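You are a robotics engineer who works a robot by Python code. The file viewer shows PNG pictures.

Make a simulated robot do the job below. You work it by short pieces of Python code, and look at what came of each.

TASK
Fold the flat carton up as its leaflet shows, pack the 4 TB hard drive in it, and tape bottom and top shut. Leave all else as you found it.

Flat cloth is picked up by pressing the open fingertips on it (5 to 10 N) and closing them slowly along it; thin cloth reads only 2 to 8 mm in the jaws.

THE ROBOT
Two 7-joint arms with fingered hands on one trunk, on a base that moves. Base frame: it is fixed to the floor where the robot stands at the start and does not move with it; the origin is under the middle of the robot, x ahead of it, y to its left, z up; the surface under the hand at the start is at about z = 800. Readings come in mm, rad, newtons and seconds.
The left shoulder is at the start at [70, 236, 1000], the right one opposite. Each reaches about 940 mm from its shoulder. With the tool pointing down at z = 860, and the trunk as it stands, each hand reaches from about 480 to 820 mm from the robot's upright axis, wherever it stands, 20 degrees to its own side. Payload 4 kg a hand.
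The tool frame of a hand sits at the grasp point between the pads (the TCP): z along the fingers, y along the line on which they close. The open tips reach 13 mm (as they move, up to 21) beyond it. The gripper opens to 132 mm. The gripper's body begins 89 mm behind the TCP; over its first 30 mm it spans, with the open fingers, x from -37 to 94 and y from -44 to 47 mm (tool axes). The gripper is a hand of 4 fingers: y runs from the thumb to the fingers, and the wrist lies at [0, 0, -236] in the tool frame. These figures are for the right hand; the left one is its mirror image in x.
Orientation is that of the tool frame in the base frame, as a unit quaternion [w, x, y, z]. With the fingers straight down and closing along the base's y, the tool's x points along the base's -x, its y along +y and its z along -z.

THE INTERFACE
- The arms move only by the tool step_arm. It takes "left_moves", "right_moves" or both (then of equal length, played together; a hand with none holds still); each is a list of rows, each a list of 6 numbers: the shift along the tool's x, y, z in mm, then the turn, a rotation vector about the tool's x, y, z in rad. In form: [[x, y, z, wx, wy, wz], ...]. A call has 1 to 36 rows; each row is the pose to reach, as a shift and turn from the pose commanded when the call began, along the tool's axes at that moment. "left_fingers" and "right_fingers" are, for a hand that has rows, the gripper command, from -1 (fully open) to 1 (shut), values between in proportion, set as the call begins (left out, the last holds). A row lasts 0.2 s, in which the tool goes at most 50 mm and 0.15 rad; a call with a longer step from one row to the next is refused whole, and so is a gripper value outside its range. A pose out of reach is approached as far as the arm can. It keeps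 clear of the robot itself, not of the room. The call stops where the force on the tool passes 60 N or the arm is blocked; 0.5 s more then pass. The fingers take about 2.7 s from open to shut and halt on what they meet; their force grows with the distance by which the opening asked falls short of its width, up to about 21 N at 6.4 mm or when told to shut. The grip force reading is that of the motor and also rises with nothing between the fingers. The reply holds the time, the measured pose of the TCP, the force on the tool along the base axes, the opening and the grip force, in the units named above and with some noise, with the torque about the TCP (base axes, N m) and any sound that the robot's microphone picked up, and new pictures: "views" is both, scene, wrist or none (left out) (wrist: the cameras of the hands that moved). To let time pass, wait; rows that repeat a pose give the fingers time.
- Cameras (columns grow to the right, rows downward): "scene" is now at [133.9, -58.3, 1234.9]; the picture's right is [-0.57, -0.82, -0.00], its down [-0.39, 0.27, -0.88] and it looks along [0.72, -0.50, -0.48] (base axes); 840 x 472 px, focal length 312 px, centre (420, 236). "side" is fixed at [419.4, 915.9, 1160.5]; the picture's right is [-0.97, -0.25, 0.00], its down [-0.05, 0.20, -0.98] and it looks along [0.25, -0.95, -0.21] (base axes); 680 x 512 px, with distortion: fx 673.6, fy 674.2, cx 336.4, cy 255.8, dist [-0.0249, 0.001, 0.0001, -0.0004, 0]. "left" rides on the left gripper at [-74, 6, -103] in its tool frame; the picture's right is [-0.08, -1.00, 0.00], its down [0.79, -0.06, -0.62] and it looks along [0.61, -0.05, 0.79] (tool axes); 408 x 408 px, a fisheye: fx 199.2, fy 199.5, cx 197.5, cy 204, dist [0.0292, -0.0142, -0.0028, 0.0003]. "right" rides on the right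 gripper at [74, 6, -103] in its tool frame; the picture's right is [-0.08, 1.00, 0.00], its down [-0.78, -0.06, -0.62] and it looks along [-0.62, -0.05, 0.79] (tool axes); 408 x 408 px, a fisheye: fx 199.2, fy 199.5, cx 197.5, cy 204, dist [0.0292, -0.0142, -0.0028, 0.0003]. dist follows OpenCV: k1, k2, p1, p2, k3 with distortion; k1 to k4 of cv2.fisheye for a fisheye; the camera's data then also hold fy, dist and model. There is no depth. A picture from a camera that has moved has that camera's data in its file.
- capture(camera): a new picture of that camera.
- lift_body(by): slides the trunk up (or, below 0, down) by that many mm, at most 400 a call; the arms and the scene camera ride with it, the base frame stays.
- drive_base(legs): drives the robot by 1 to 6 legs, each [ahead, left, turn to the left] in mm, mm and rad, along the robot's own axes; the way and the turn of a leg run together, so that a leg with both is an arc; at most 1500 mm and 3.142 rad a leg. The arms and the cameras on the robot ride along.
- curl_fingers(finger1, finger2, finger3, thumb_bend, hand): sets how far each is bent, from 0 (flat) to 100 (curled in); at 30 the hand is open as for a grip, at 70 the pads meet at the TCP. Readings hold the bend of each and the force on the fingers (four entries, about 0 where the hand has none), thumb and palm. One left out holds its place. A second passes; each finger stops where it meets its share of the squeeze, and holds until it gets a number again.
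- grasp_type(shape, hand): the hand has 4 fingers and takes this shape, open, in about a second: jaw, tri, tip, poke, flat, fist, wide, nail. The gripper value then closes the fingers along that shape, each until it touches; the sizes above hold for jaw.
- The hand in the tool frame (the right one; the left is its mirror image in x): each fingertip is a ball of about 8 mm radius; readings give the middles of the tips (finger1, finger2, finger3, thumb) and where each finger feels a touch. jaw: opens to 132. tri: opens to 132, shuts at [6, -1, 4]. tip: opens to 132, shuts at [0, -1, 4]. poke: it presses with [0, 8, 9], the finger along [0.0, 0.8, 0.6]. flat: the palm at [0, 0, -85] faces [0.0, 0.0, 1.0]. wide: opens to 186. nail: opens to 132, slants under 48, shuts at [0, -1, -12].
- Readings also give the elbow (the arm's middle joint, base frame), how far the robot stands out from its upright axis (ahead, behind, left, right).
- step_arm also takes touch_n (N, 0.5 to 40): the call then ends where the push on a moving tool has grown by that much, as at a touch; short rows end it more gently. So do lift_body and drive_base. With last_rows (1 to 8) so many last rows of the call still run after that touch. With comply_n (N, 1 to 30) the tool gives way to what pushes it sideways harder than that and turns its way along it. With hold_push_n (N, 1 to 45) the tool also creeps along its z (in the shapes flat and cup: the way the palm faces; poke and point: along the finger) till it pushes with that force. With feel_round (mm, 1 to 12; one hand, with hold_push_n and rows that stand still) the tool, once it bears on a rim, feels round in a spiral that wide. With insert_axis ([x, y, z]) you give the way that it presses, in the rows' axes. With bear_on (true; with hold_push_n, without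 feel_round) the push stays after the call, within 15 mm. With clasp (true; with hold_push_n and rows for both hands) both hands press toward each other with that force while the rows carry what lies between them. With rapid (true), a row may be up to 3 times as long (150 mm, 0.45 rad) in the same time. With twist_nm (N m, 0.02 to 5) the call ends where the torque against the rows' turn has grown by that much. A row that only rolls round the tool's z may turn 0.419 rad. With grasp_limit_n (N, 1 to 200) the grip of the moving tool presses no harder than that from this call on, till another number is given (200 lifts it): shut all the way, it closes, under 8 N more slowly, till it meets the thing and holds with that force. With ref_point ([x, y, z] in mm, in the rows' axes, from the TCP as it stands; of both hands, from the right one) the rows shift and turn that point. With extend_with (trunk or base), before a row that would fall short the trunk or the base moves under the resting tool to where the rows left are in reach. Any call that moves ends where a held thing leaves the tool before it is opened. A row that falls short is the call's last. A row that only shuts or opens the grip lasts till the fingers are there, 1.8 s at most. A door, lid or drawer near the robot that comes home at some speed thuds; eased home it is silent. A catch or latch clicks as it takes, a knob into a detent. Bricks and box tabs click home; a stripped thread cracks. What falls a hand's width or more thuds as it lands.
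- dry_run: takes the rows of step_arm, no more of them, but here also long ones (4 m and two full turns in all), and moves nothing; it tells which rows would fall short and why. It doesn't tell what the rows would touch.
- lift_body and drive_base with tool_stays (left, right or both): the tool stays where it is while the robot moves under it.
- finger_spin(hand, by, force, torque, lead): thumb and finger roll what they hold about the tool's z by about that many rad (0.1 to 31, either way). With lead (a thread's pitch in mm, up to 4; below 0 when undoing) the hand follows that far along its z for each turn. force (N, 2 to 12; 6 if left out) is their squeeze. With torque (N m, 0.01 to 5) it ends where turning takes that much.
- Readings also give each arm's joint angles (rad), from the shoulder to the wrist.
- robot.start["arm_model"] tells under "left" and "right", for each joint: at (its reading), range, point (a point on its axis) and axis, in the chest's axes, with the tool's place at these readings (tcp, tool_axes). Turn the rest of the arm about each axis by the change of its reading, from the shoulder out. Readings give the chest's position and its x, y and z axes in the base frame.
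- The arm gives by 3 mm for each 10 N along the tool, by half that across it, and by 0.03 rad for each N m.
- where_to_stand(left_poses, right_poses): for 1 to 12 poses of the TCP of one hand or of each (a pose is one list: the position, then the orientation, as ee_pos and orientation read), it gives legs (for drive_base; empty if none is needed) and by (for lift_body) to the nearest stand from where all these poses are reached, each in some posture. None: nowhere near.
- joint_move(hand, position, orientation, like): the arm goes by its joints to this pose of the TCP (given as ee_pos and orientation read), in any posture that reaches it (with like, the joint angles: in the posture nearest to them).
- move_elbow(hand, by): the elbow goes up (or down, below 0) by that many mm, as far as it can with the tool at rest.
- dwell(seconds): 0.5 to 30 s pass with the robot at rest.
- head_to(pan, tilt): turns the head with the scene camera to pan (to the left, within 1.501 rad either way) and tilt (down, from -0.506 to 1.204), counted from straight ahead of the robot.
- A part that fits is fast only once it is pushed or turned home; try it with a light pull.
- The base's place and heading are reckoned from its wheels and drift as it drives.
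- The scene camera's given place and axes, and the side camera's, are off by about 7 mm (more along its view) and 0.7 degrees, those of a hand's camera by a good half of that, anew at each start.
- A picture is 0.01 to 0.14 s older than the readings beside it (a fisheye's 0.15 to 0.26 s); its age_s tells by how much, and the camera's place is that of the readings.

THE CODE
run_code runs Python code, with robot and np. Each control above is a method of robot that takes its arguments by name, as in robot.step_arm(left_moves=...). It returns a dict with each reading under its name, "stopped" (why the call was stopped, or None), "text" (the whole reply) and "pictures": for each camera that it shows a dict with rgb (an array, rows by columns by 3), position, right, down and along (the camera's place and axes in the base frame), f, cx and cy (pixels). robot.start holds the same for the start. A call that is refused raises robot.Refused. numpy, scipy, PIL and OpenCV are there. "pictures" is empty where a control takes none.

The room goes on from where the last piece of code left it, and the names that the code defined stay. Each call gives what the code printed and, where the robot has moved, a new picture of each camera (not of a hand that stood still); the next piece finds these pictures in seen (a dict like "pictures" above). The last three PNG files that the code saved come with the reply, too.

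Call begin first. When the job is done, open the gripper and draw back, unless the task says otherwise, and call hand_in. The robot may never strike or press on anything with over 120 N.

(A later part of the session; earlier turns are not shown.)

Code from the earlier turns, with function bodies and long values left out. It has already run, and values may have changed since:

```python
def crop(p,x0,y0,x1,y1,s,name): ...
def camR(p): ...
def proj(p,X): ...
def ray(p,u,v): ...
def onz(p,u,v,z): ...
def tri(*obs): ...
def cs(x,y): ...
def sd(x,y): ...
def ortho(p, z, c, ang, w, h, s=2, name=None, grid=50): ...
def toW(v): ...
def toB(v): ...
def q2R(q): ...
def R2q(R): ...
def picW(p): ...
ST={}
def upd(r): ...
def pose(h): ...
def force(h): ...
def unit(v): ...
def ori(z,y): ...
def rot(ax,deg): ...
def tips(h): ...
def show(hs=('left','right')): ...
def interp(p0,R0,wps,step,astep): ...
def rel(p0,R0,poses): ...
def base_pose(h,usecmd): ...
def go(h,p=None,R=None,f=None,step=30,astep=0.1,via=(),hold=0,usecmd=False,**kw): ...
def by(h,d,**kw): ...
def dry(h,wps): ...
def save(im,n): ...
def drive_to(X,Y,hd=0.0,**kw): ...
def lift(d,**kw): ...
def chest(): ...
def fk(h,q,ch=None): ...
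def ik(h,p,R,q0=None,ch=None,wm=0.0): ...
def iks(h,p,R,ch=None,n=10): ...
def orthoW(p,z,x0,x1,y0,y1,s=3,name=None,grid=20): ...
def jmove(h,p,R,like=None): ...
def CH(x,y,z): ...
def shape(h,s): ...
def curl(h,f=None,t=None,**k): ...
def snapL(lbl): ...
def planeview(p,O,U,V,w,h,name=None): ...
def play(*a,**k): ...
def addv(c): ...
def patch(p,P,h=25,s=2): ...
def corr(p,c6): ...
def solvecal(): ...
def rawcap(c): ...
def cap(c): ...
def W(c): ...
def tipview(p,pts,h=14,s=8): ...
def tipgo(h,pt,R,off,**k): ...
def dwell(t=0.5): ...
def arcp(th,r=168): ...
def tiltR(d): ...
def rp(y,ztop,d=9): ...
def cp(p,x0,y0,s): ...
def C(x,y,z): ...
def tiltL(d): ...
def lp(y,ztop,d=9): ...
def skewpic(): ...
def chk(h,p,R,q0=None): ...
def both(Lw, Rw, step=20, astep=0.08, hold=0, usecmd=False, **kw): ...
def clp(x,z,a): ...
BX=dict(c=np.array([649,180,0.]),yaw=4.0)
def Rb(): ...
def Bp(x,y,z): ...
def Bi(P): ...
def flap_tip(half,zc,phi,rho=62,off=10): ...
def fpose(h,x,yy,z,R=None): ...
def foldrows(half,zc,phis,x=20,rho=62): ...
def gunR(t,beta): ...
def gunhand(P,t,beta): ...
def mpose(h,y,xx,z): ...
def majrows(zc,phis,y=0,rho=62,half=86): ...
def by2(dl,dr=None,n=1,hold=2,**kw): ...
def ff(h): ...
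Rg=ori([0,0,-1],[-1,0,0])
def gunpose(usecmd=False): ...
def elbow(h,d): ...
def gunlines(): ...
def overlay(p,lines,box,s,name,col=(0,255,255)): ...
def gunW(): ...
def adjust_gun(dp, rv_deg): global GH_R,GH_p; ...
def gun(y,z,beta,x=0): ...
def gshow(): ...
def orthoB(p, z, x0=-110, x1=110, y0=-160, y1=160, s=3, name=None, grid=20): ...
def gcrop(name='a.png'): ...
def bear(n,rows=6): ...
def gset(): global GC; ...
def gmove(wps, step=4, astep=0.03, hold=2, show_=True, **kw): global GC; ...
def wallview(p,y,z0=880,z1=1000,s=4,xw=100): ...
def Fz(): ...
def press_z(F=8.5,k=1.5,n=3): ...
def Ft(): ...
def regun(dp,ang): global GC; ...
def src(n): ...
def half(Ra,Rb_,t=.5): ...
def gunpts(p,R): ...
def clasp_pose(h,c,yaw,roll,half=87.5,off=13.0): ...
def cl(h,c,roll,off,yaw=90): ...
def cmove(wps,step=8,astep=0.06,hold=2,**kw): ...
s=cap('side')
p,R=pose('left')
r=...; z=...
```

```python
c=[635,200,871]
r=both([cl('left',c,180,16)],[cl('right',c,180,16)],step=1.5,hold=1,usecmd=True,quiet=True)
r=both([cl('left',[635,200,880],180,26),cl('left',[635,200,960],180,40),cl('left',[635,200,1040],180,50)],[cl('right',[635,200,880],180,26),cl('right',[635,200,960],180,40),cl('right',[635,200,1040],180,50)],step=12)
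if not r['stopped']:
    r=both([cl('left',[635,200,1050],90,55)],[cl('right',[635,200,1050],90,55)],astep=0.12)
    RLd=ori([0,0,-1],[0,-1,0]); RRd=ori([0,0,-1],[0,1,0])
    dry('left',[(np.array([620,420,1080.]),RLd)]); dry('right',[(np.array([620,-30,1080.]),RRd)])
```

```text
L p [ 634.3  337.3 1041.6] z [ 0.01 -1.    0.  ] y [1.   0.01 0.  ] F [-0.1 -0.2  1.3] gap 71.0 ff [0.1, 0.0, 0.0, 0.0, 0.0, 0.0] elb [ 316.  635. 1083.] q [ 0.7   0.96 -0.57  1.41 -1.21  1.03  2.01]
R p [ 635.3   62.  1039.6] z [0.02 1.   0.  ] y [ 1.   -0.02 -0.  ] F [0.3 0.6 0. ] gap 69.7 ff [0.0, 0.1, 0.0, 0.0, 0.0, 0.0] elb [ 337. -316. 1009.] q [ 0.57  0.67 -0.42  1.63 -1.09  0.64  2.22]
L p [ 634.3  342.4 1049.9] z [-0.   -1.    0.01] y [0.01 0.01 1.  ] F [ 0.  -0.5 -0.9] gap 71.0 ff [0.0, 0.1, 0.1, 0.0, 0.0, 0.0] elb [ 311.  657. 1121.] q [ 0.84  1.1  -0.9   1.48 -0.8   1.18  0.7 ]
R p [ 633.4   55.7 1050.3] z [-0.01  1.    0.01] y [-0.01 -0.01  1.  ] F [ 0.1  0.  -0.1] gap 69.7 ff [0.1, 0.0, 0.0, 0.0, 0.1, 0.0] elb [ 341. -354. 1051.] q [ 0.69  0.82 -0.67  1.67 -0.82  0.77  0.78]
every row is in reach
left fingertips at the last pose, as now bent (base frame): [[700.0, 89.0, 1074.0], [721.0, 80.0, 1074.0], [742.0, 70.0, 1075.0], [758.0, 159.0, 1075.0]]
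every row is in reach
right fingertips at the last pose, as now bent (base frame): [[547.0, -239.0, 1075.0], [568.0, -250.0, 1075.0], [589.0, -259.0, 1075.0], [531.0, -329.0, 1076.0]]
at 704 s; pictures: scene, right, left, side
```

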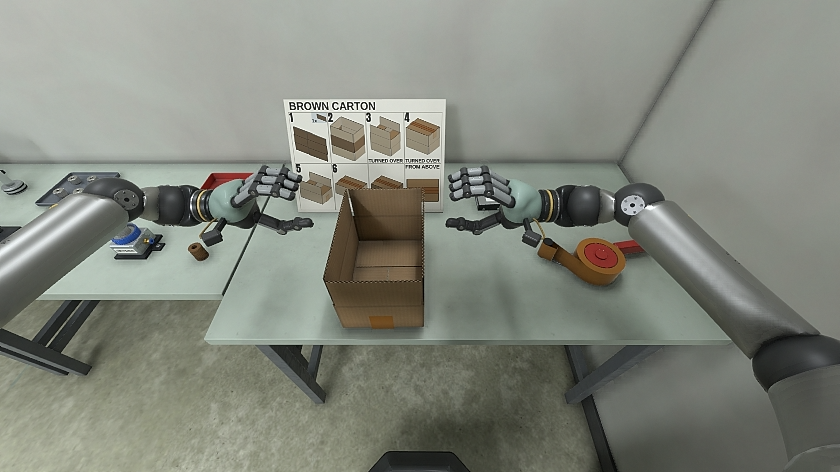

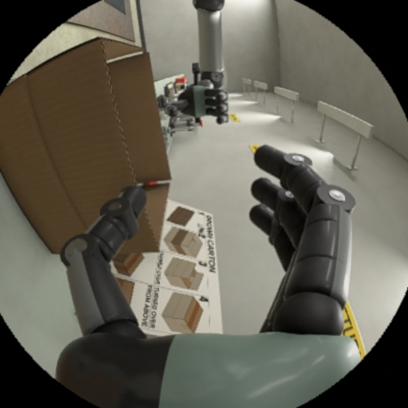

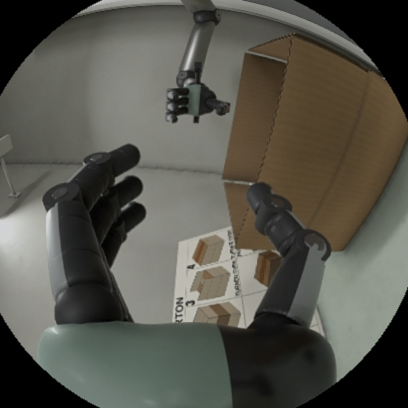

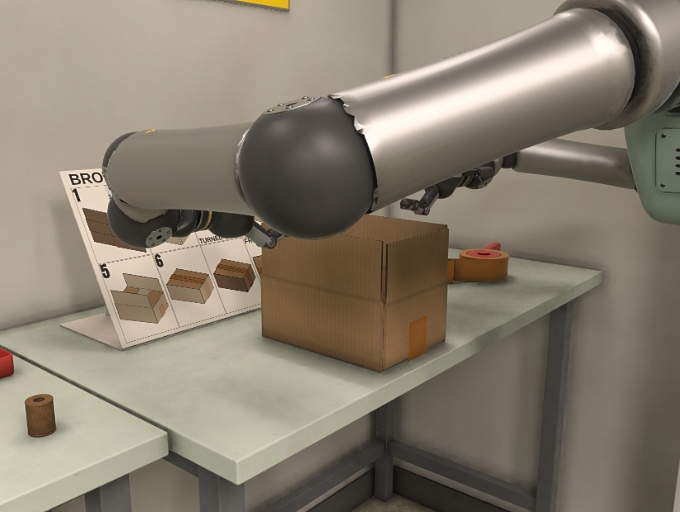

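```python
both([(np.array([620,360,1060.]),RLd)],[(np.array([630,30,1060.]),RRd)],astep=0.1,fl=-1,fr=-1)
BX['c']=np.array([635,200,0.]); BX['yaw']=90
s=cap('scene'); orthoB(s,989,name='a.png'); crop(s,300,170,460,340,6,'b.png')
```

```text
L p [ 620.7  360.5 1060. ] z [ 0.01 -0.   -1.  ] y [ 0. -1.  0.] F [0.  0.4 0.3] gap 131.6 ff [0.1, 0.0, 0.1, 0.0, 0.0, 0.0] elb [ 405.  556. 1381.] q [ 2.17  0.69 -1.98  1.78 -1.47  0.43  1.02]
R p [ 629.9   32.  1059.4] z [-0.01  0.   -1.  ] y [0. 1. 0.] F [ 0.3 -0.9 -0.8] gap 131.6 ff [0.0, 0.1, 0.0, 0.0, 0.0, 0.0] elb [ 461. -203. 1382.] q [ 2.07  0.35 -1.84  1.61 -1.47  0.47  1.23]
at 708 s; pictures: scene, right, left, side, a.png, b.png
```

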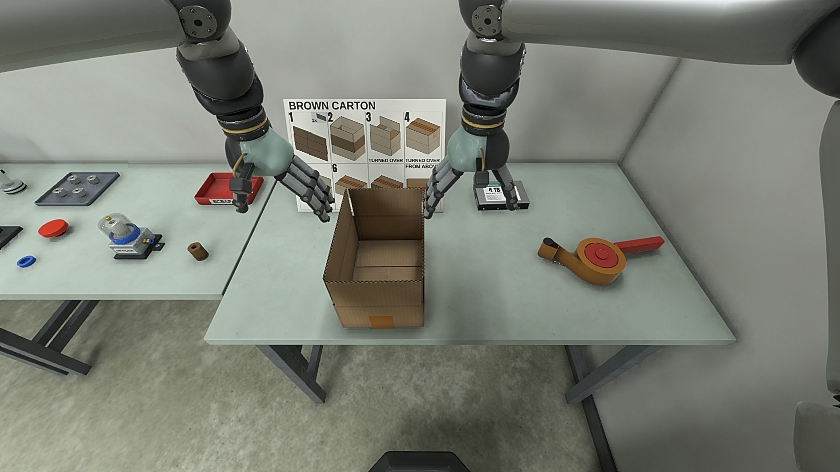

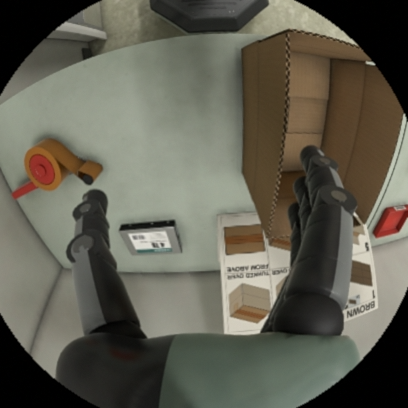

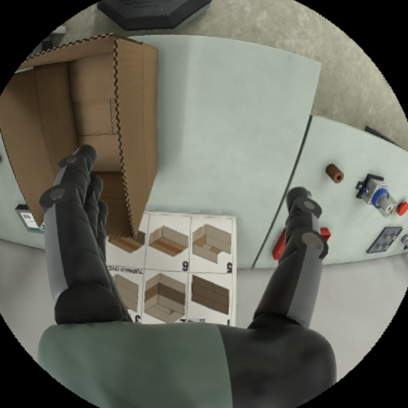

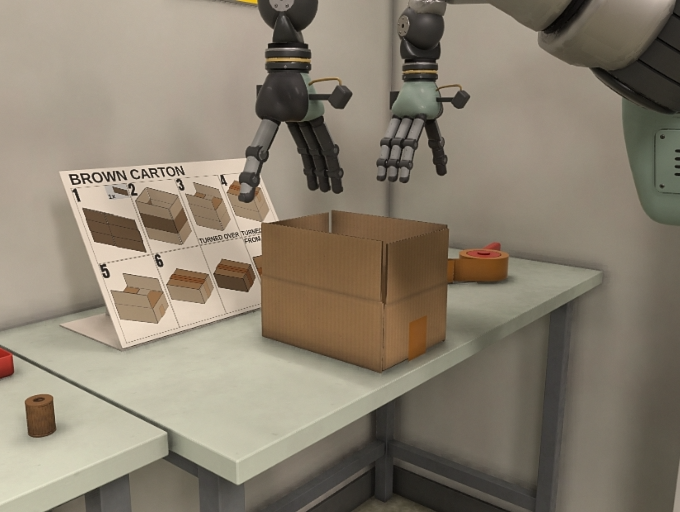

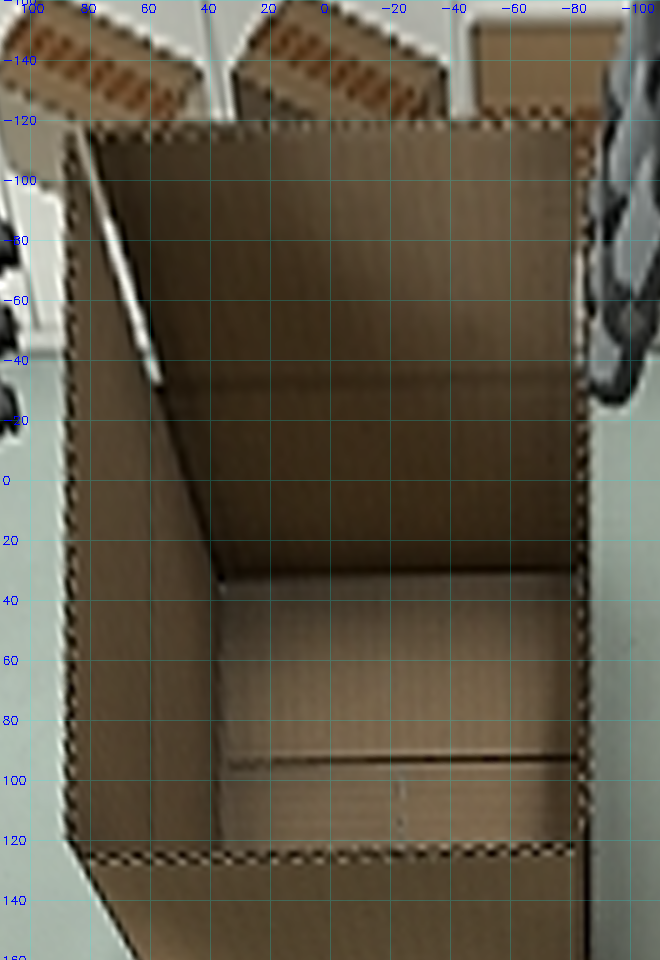

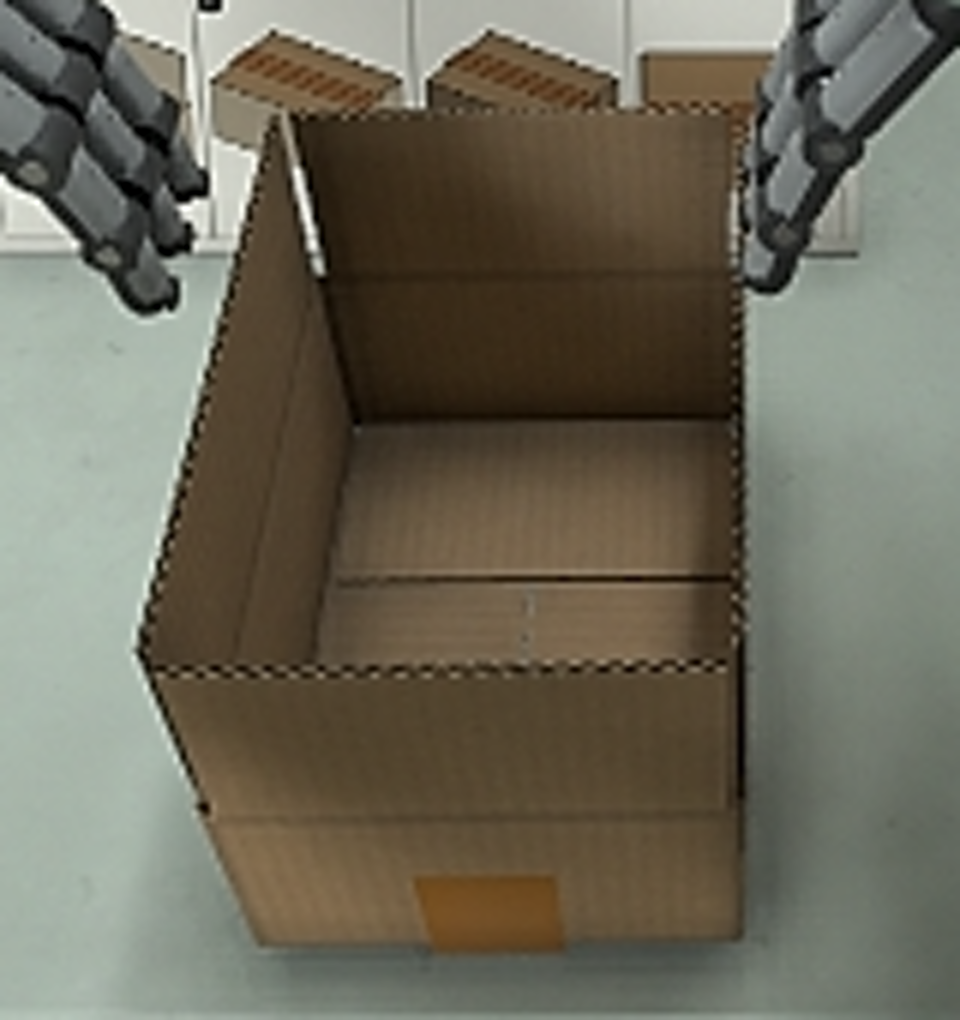

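```python
BX['c']=np.array([632,200,0.]); BX['yaw']=89.7
def turn_rows(c1,y1,kind,o,z,gap=0.5,n=25):
    c0=BX['c'].copy(); y0=BX['yaw']; L=[];Rr=[]
    for t in np.linspace(0,1,n+1)[1:]:
        BX['c']=c0+(np.array(c1,float)-c0)*t; BX['yaw']=y0+(y1-y0)*t
        a,b=pushposes(kind,o,z,gap); L.append(a); Rr.append(b)
    return L,Rr
def pushposes(kind,o,z,gap):
    if kind=='long': return mpose('left',o,95.5+gap,z),mpose('right',-o,95.5+gap,z)
    return fpose('left',o,132+gap,z),fpose('right',-o,132+gap,z)
def pgo(kind,o,zs_gaps,**kw):
    P=[pushposes(kind,o,z,g) for z,g in zs_gaps]; return both([a for a,b in P],[b for a,b in P],**kw)
r=pgo('long',-55,[(1040,18),(880,14)],step=25,quiet=True)
r=pgo('long',-55,[(875,1)],step=6,hold=1)
L,Rr=turn_rows([635,180,0],45,'long',-55,875,n=30)
r=play(L=L+L[-1:]*2,R=Rr+Rr[-1:]*2,usecmd=True)
r=pgo('long',-55,[(880,14),(1040,18)],step=20,quiet=True)
s=cap('scene'); orthoB(s,989,name='a.png')
```

```text
L p [688.9 370.8 881.2] z [ 0.  0. -1.] y [-0.01 -1.   -0.  ] F [-0.6  0.6  0.1] gap 131.6 ff [0.1, 0.1, 0.0, 0.1, 0.0, 0.0] elb [ 462.  520. 1297.] q [ 1.85  0.57 -2.15  1.49 -1.16  0.26  0.9 ]
R p [576.7  29.9 878.1] z [-0.01 -0.   -1.  ] y [ 0.  1. -0.] F [ 0.2 -0.8 -0.6] gap 131.6 ff [0.3, 0.0, 0.1, 0.1, 0.0, 0.0] elb [ 483. -213. 1311.] q [ 1.87  0.37 -2.08  1.87 -1.12  0.15  1.47]
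L p [793.7 261.9 880.6] z [-0. -0. -1.] y [-0.71 -0.71  0.  ] F [0.1 0.  0.1] gap 131.6 ff [0.2, 0.1, 0.3, 0.0, 0.0, 0.0] elb [ 507.  340. 1260.] q [ 1.71  0.02 -2.32  0.7  -1.14  0.64 -0.01]
R p [474.8  98.1 879. ] z [-0.  0. -1.] y [ 0.71  0.71 -0.  ] F [-0.5 -0.7  0.3] gap 131.5 ff [0.4, 0.0, 0.0, 0.0, 0.0, 0.0] elb [ 499. -166. 1292.] q [ 1.78  0.24 -1.92  2.09 -1.22  0.03  2.61]
  >> left hand out of reach, approached as far as the arm can: row 10 (row 10: joint 3 at its end (1 is at the shoulder); short by 9.0 mm and 0.0 rad)
at 722 s; pictures: scene, right, left, side, a.png
```

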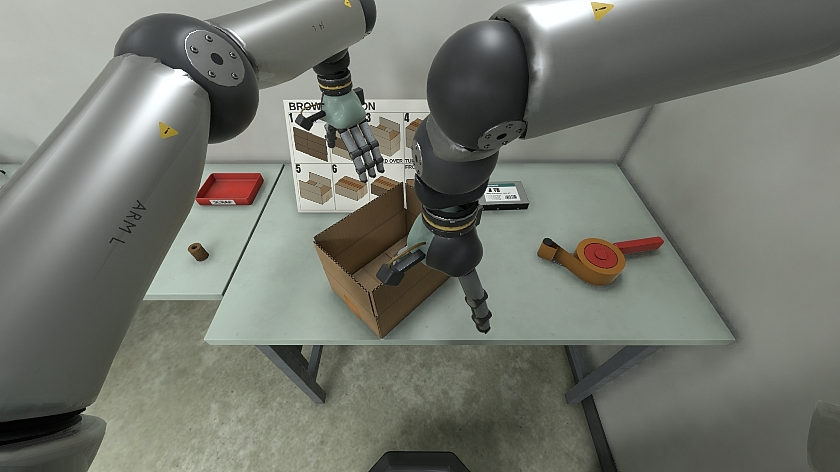

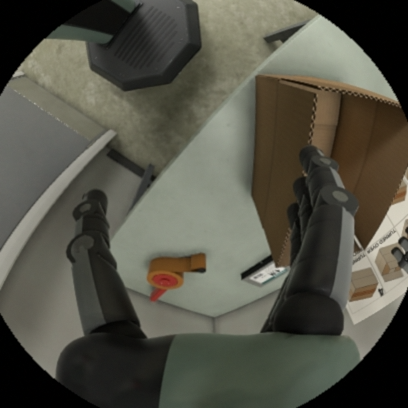

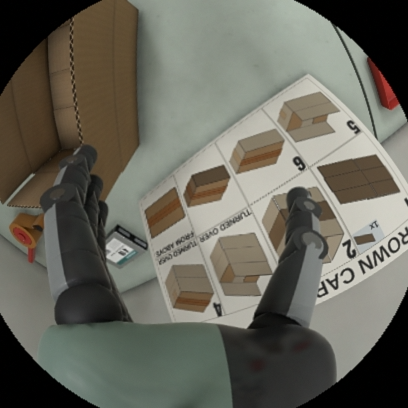

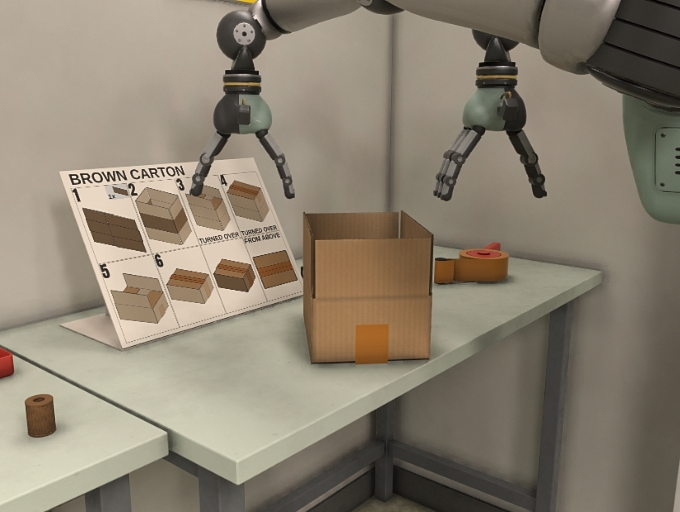

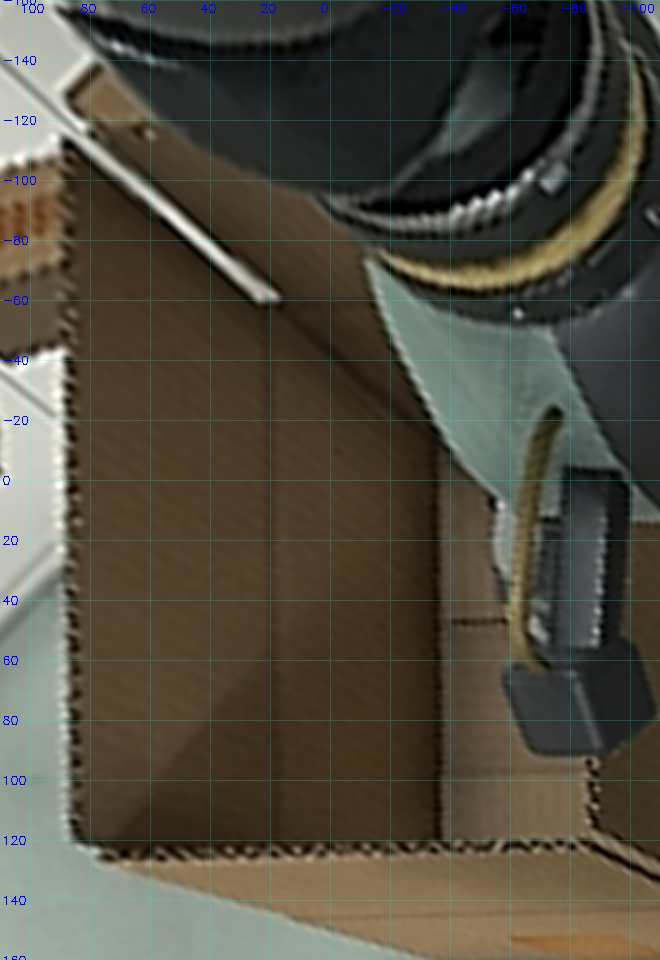

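```python
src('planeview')
p=cap('left')
U=np.array([0,-1.,0]); V=-unit([135,0,270.]); O=np.array([1000,475,1070.])
s_=2.6
im=planeview(p,O-V*10,U/s_,V/s_,int(430*s_),int(330*s_),name='a.png')
# arcs over the box to the end walls
a,b=pushposes('short',45,1045,18)
Lv=(np.array([660,420,1060.]),half(pose('left')[1],a[1])); Rv=(np.array([600,-30,1060.]),half(pose('right')[1],b[1]))
r=both([Lv,a],[Rv,b],step=30)
```

```text
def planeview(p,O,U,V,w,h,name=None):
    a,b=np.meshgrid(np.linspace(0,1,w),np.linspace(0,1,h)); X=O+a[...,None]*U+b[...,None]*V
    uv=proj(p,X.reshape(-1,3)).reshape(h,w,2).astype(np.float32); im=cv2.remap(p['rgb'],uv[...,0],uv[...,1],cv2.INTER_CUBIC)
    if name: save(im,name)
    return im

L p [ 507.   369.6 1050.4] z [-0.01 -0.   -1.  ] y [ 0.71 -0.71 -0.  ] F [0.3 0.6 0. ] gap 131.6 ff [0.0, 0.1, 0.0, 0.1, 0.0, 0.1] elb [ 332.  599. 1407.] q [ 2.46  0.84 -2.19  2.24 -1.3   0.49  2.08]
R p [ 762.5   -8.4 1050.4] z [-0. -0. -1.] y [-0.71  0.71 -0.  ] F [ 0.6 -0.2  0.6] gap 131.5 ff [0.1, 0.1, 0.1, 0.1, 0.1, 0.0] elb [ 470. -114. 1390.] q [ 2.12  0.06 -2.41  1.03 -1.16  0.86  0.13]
at 727 s; pictures: scene, right, left, side, a.png
```

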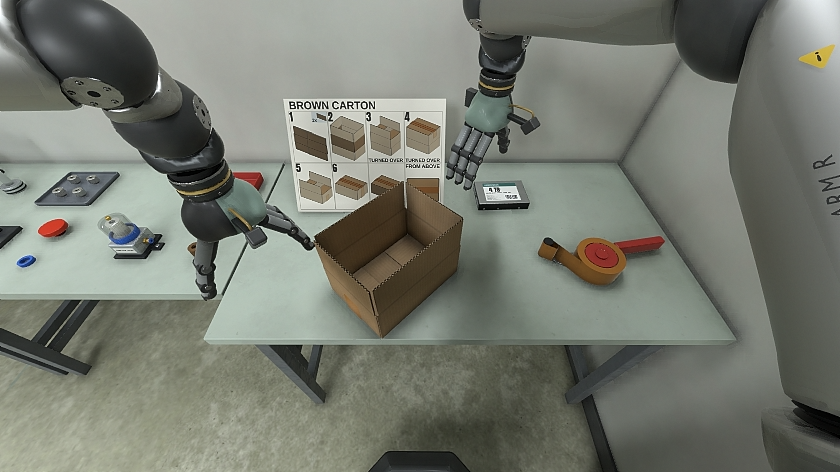

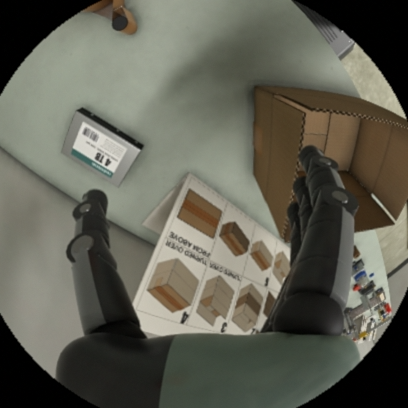

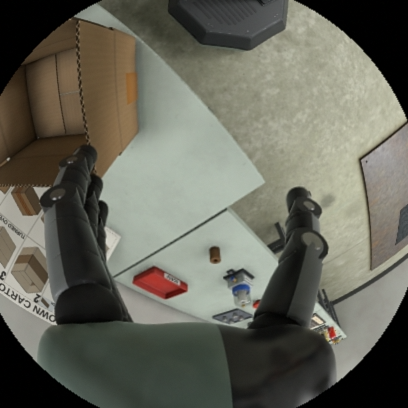

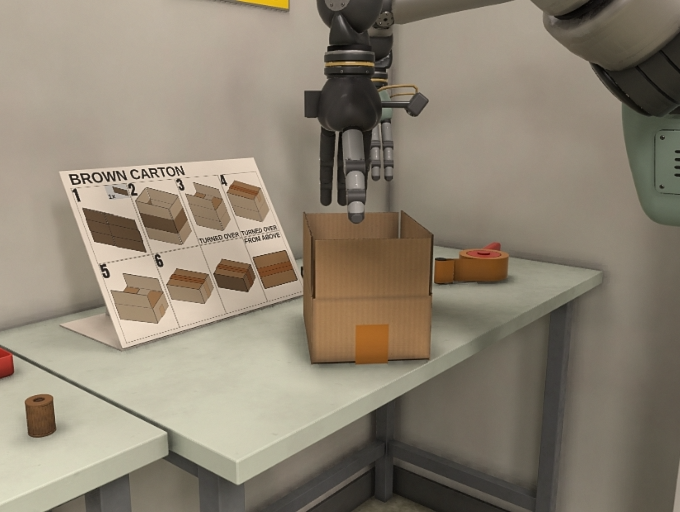

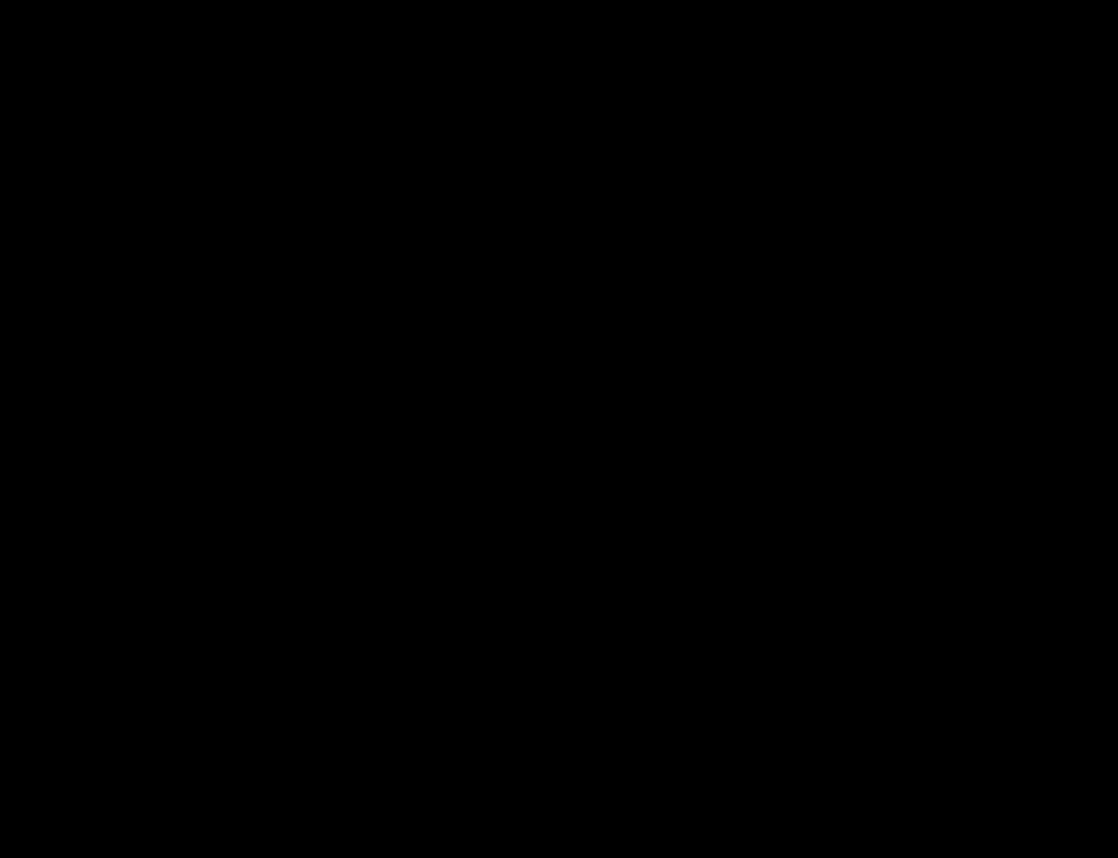

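```python
im=planeview(p,O-V*15,U*430,V*335,1120,870,name='b.png')
r=pgo('short',45,[(880,14)],step=25,quiet=True)
r=pgo('short',45,[(875,1.5)],step=6,hold=1)
L,Rr=turn_rows([640,160,0],0,'short',45,875,n=30)
r=play(L=L+L[-1:]*2,R=Rr+Rr[-1:]*2,usecmd=True)
r=pgo('short',45,[(880,14),(1040,18)],step=20,quiet=True)
s=cap('scene'); orthoB(s,989,name='a.png')
```

```text
L p [518.8 358.4 881.5] z [ 0.  0. -1.] y [ 0.71 -0.71  0.  ] F [ 0.3 -1.5  1.1] gap 131.6 ff [0.1, 0.1, 0.0, 0.1, 0.0, 0.0] elb [ 409.  590. 1312.] q [ 1.98  0.81 -2.21  2.18 -1.14  0.04  2.08]
R p [749.1   1.4 878.6] z [-0.    0.01 -1.  ] y [-0.7   0.71  0.01] F [-0.4 -0.3 -0.4] gap 131.5 ff [0.4, 0.1, 0.0, 0.0, 0.1, 0.0] elb [ 506. -141. 1285.] q [ 1.8   0.15 -2.23  1.09 -1.09  0.48  0.21]
L p [683.5 366.4 880.3] z [-0.  0. -1.] y [ 0. -1. -0.] F [-0.   0.5 -0.7] gap 131.7 ff [0.0, 0.1, 0.6, 0.1, 0.1, 0.1] elb [ 459.  519. 1301.] q [ 1.87  0.56 -2.18  1.51 -1.13  0.27  0.94]
R p [594.1 -44.3 879.9] z [ 0.01  0.   -1.  ] y [0.01 1.   0.  ] F [-0.6  0.2  0.3] gap 131.4 ff [0.7, 0.2, 0.1, 0.0, 0.0, 0.0] elb [ 458. -281. 1283.] q [ 1.8   0.59 -1.99  1.87 -1.23  0.09  1.26]
at 740 s; pictures: scene, right, left, side, b.png, a.png
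```

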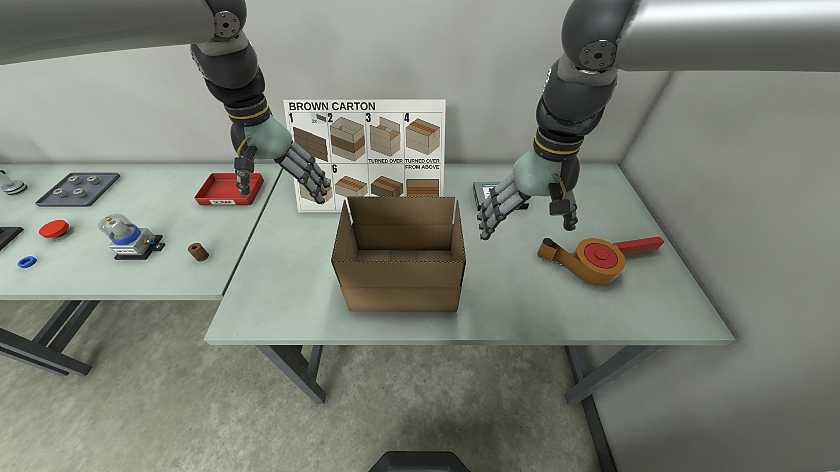

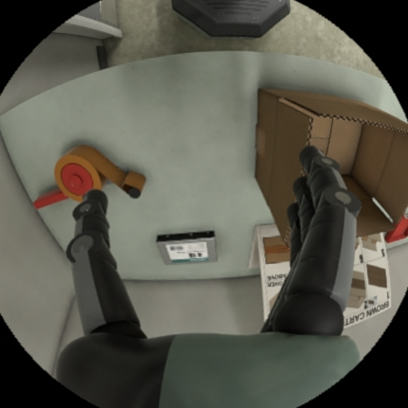

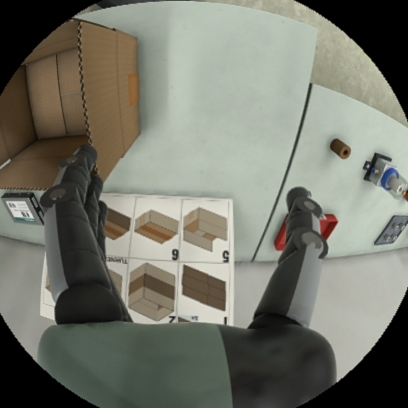

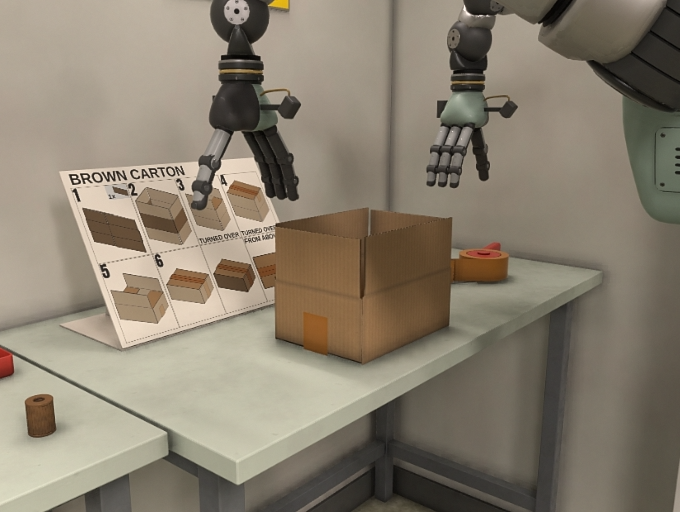

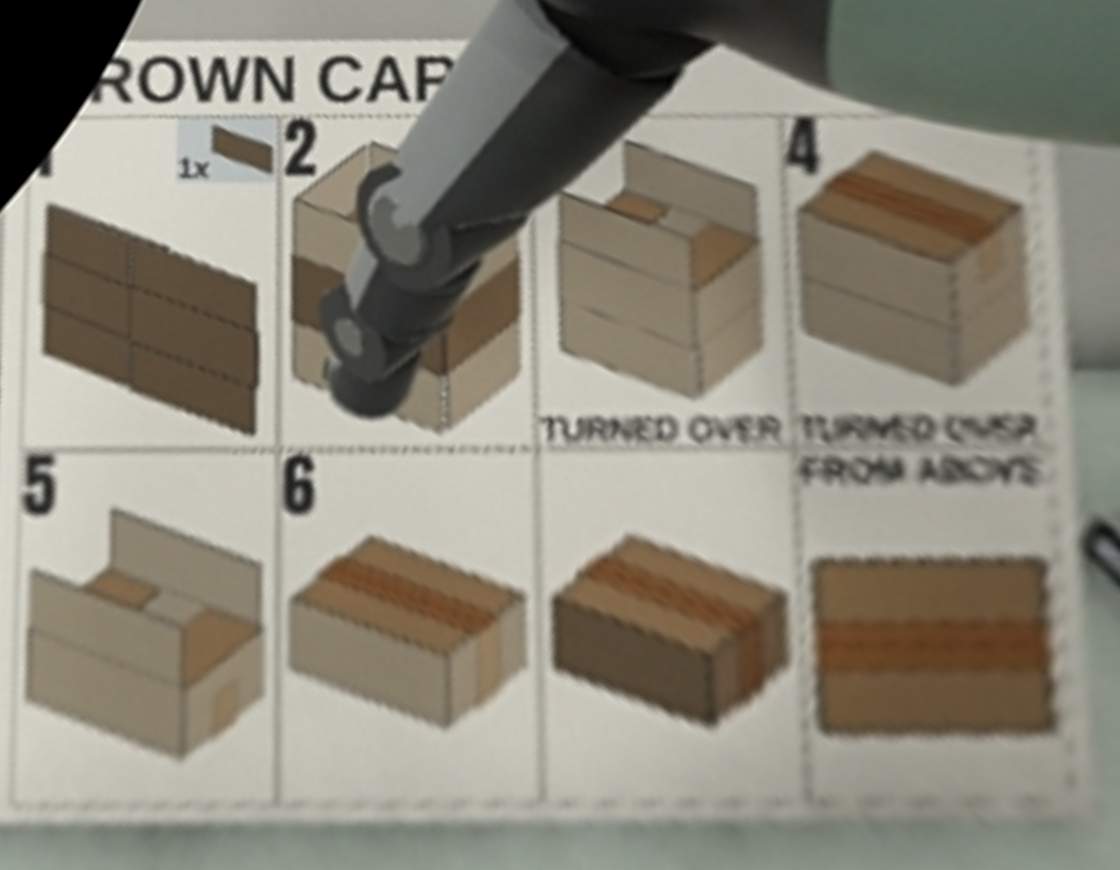

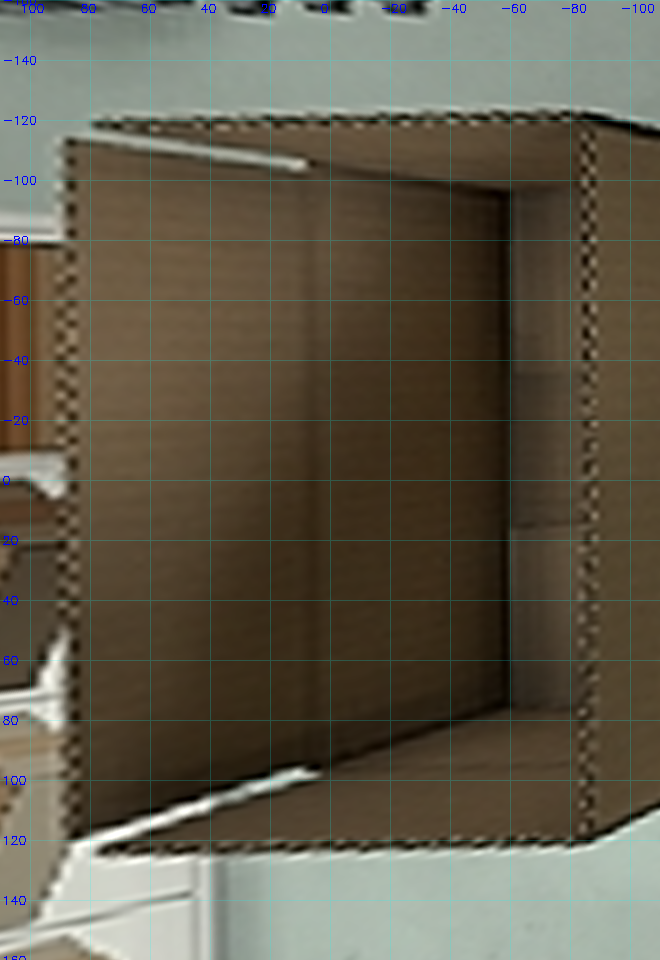

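```python
BX['c']=np.array([640,161,0.]); BX['yaw']=-0.3
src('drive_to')
both([(np.array([560,420,1070.]),RLd)],[(np.array([700,-113,1040.]),Rg)],step=30)
for X0 in(92.5,170,190):
  for cz in(1228,1150):
    print(X0,cz); iks('right',[915,-113,812],Rg,ch=CH(X0,125,cz),n=2)
```

```text
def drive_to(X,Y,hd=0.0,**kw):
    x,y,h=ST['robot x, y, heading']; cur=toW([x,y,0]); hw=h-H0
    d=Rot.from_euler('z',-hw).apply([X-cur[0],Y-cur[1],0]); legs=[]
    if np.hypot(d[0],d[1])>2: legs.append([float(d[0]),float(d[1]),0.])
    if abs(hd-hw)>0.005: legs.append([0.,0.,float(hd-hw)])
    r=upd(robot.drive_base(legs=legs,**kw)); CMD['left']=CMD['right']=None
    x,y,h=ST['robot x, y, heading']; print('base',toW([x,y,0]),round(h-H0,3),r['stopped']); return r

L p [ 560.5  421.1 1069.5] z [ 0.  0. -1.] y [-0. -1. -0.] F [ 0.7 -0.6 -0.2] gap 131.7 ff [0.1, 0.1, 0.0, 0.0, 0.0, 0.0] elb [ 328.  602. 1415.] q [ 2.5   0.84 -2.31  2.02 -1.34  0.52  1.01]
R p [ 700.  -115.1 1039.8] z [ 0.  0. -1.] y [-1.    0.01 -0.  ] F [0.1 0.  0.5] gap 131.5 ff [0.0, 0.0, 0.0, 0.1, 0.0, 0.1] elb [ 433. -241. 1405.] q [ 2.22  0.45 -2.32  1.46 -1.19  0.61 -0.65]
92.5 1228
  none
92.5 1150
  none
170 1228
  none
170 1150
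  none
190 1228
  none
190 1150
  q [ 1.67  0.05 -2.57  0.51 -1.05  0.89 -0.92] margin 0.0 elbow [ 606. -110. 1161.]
at 745 s; pictures: scene, right, left, side
```

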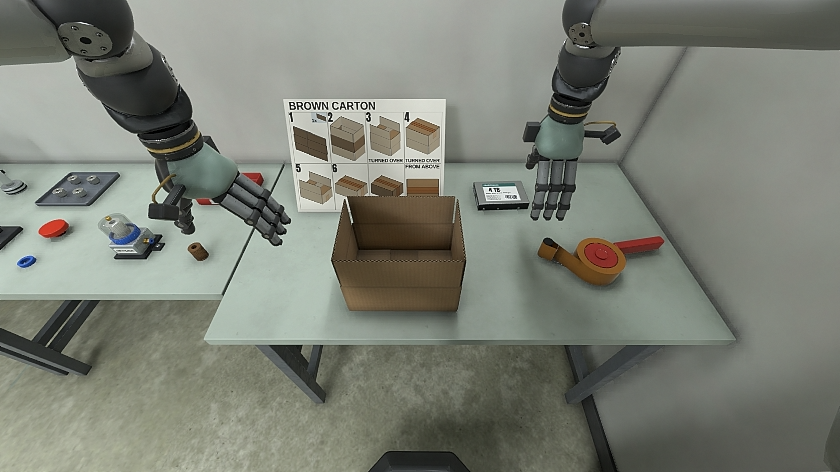

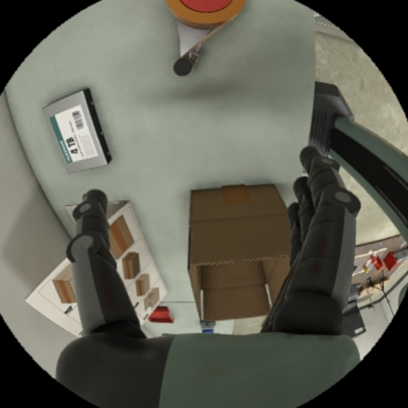

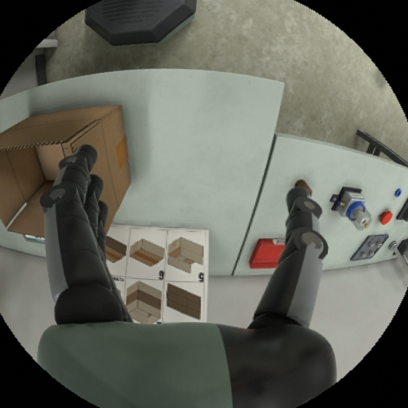

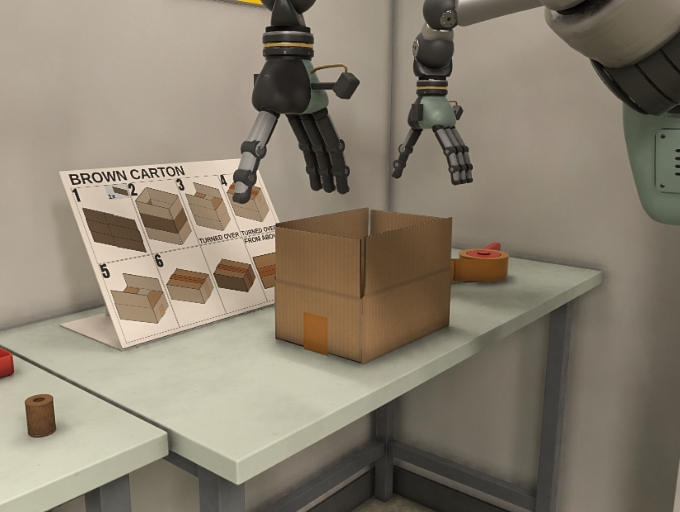

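```python
print({k:v for k,v in ST.items() if 'stands' in k or 'trunk' in k or 'robot x' in k or 'chest' in k})
for X0 in(215,240,260):
  for cz in(1228,1150):
    print(X0,cz); iks('right',[915,-113,812],Rg,ch=CH(X0,125,cz),n=1); iks('right',[915,-113,900],Rg,ch=CH(X0,125,cz),n=1)
s=cap('scene'); print([onz(s,420,452,z).round(0) for z in(200,300,400)])
sd=cap('side'); 
# front of the torso in the side picture
for Y in (125,200): 
    o,d=ray(sd,625,150); print(Y,(o+d*(Y-o[1])/d[1]).round(0)); o,d=ray(sd,640,215); print((o+d*(Y-o[1])/d[1]).round(0))
orthoW(s,826,820,1020,-230,10,s=4,name='a.png'); orthoW(cap('right'),826,820,1020,-230,10,s=4,name='b.png')
```

```text
{'trunk travel left (down, up)': [-708.0, 232.0], 'robot x, y, heading': [136.7, 74.4, -0.436], 'stands out': [696.0, 288.0, 561.0, 450.0], 'chest position': [138.3, 71.6, 1228.1], 'chest axes': [[0.9066, -0.422, -0.0037], [0.422, 0.9066, -0.0003], [0.0035, -0.0013, 1.0]]}
215 1228
  q [ 1.55  0.14 -2.29  0.56 -1.11  0.58 -1.  ] margin 0.28 elbow [ 629. -133. 1201.]
  q [ 1.74  0.2  -2.3   0.74 -1.19  0.62 -0.96] margin 0.27 elbow [ 626. -153. 1268.]
215 1150
  q [ 1.72  0.19 -2.29  0.73 -1.18  0.6  -0.97] margin 0.28 elbow [ 627. -152. 1182.]
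  q [ 1.9   0.18 -2.42  0.81 -1.2   0.78 -0.94] margin 0.15 elbow [ 617. -148. 1243.]
240 1228
  q [ 1.57  0.28 -2.11  0.82 -1.16  0.36 -0.97] margin 0.3 elbow [ 648. -180. 1214.]
  q [ 1.78  0.31 -2.22  0.97 -1.19  0.49 -0.88] margin 0.28 elbow [ 642. -191. 1283.]
240 1150
  q [ 1.76  0.31 -2.2   0.96 -1.19  0.47 -0.89] margin 0.28 elbow [ 643. -191. 1198.]
  q [ 1.96  0.28 -2.32  1.02 -1.21  0.64 -0.86] margin 0.24 elbow [ 630. -184. 1260.]
260 1228
  q [ 1.6   0.37 -2.08  0.99 -1.15  0.29 -0.89] margin 0.31 elbow [ 662. -207. 1223.]
  q [ 1.81  0.38 -2.19  1.12 -1.18  0.43 -0.81] margin 0.29 elbow [ 654. -214. 1292.]
260 1150
  q [ 1.79  0.38 -2.18  1.11 -1.18  0.41 -0.82] margin 0.29 elbow [ 655. -214. 1206.]
  q [ 1.99  0.35 -2.29  1.16 -1.2   0.58 -0.8 ] margin 0.26 elbow [ 641. -206. 1269.]
[array([355., 118., 200.]), array([345., 118., 300.]), array([334., 118., 400.])]
125 [ 262.  125. 1114.]
[ 236.  125. 1034.]
200 [ 239.  200. 1118.]
[ 216.  200. 1045.]
at 745 s; pictures: a.png, b.png
```

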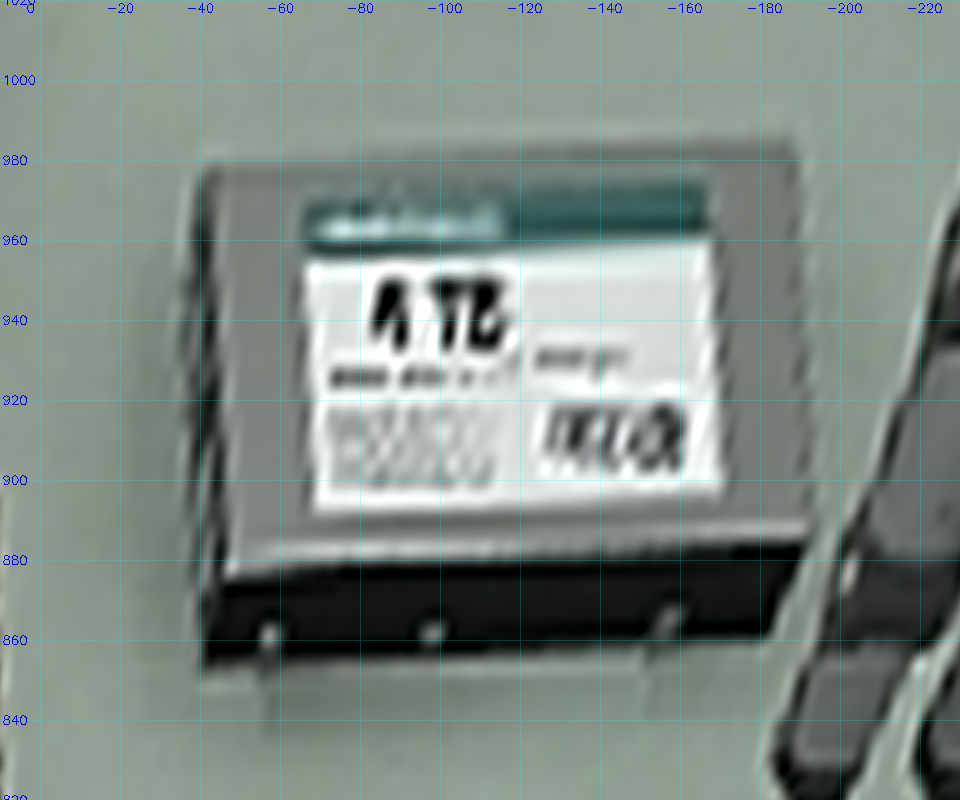

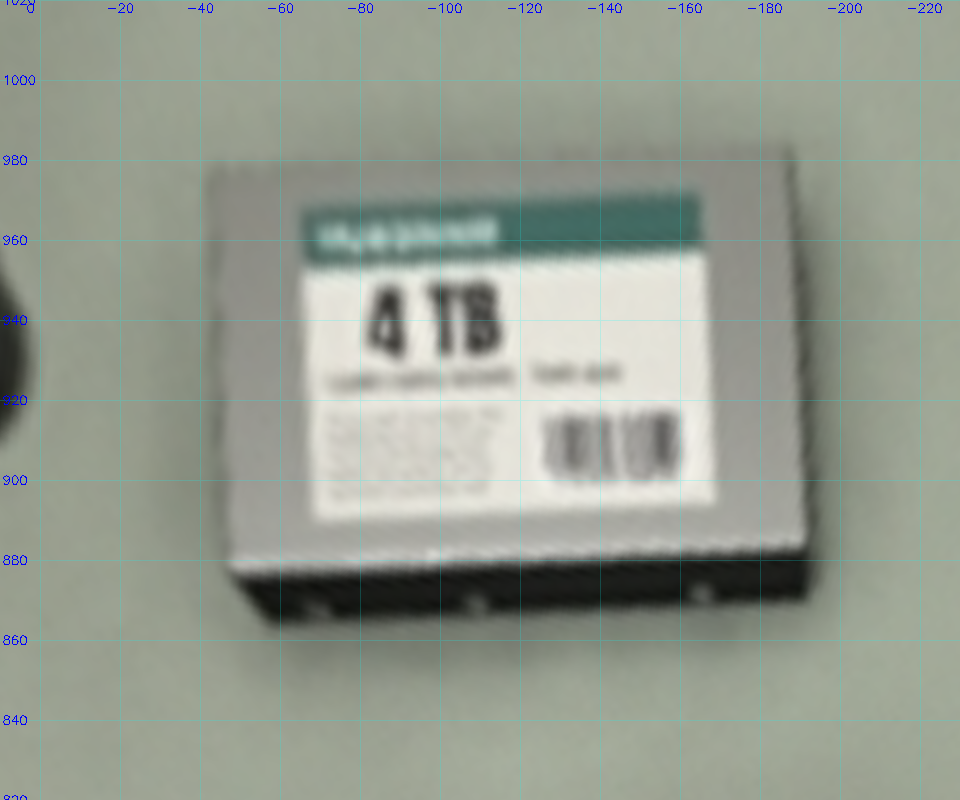

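```python
r=drive_to(247,125)
show()
RD=rot([0,0,1],2.4)@Rg
r=go('right',[930,-117,920],RD,step=20,hold=2)
orthoW(cap('right'),826,820,1020,-230,10,s=4,name='b.png'); orthoW(cap('scene'),826,820,1020,-230,10,s=4,name='a.png')
```

```text
base [245.91 122.4    0.  ] 0.002 None
L p [ 715.8  421.2 1069.2] z [-0.  0. -1.] y [-0. -1. -0.] F [ 0.4 -0.1  0.2] gap 131.7 ff [0.1, 0.1, 0.0, 0.0, 0.0, 0.1] elb [ 482.  600. 1413.] q [ 2.5   0.83 -2.31  2.01 -1.34  0.52  1.01]
R p [ 856.  -112.6 1037.2] z [ 0.  0. -1.] y [-1. -0. -0.] F [ 0.9 -0.1  0. ] gap 131.5 ff [0.0, 0.0, 0.0, 0.1, 0.1, 0.0] elb [ 585. -241. 1406.] q [ 2.22  0.44 -2.33  1.46 -1.19  0.62 -0.66]
R p [ 928.4 -119.   922.5] z [ 0.  0. -1.] y [-1.   -0.04 -0.  ] F [ 0.   0.4 -0.6] gap 131.5 ff [0.0, 0.1, 0.1, 0.0, 0.1, 0.0] elb [ 645. -194. 1302.] q [ 1.85  0.31 -2.27  1.   -1.17  0.55 -0.9 ]
at 750 s; pictures: scene, right, left, side, b.png, a.png
```

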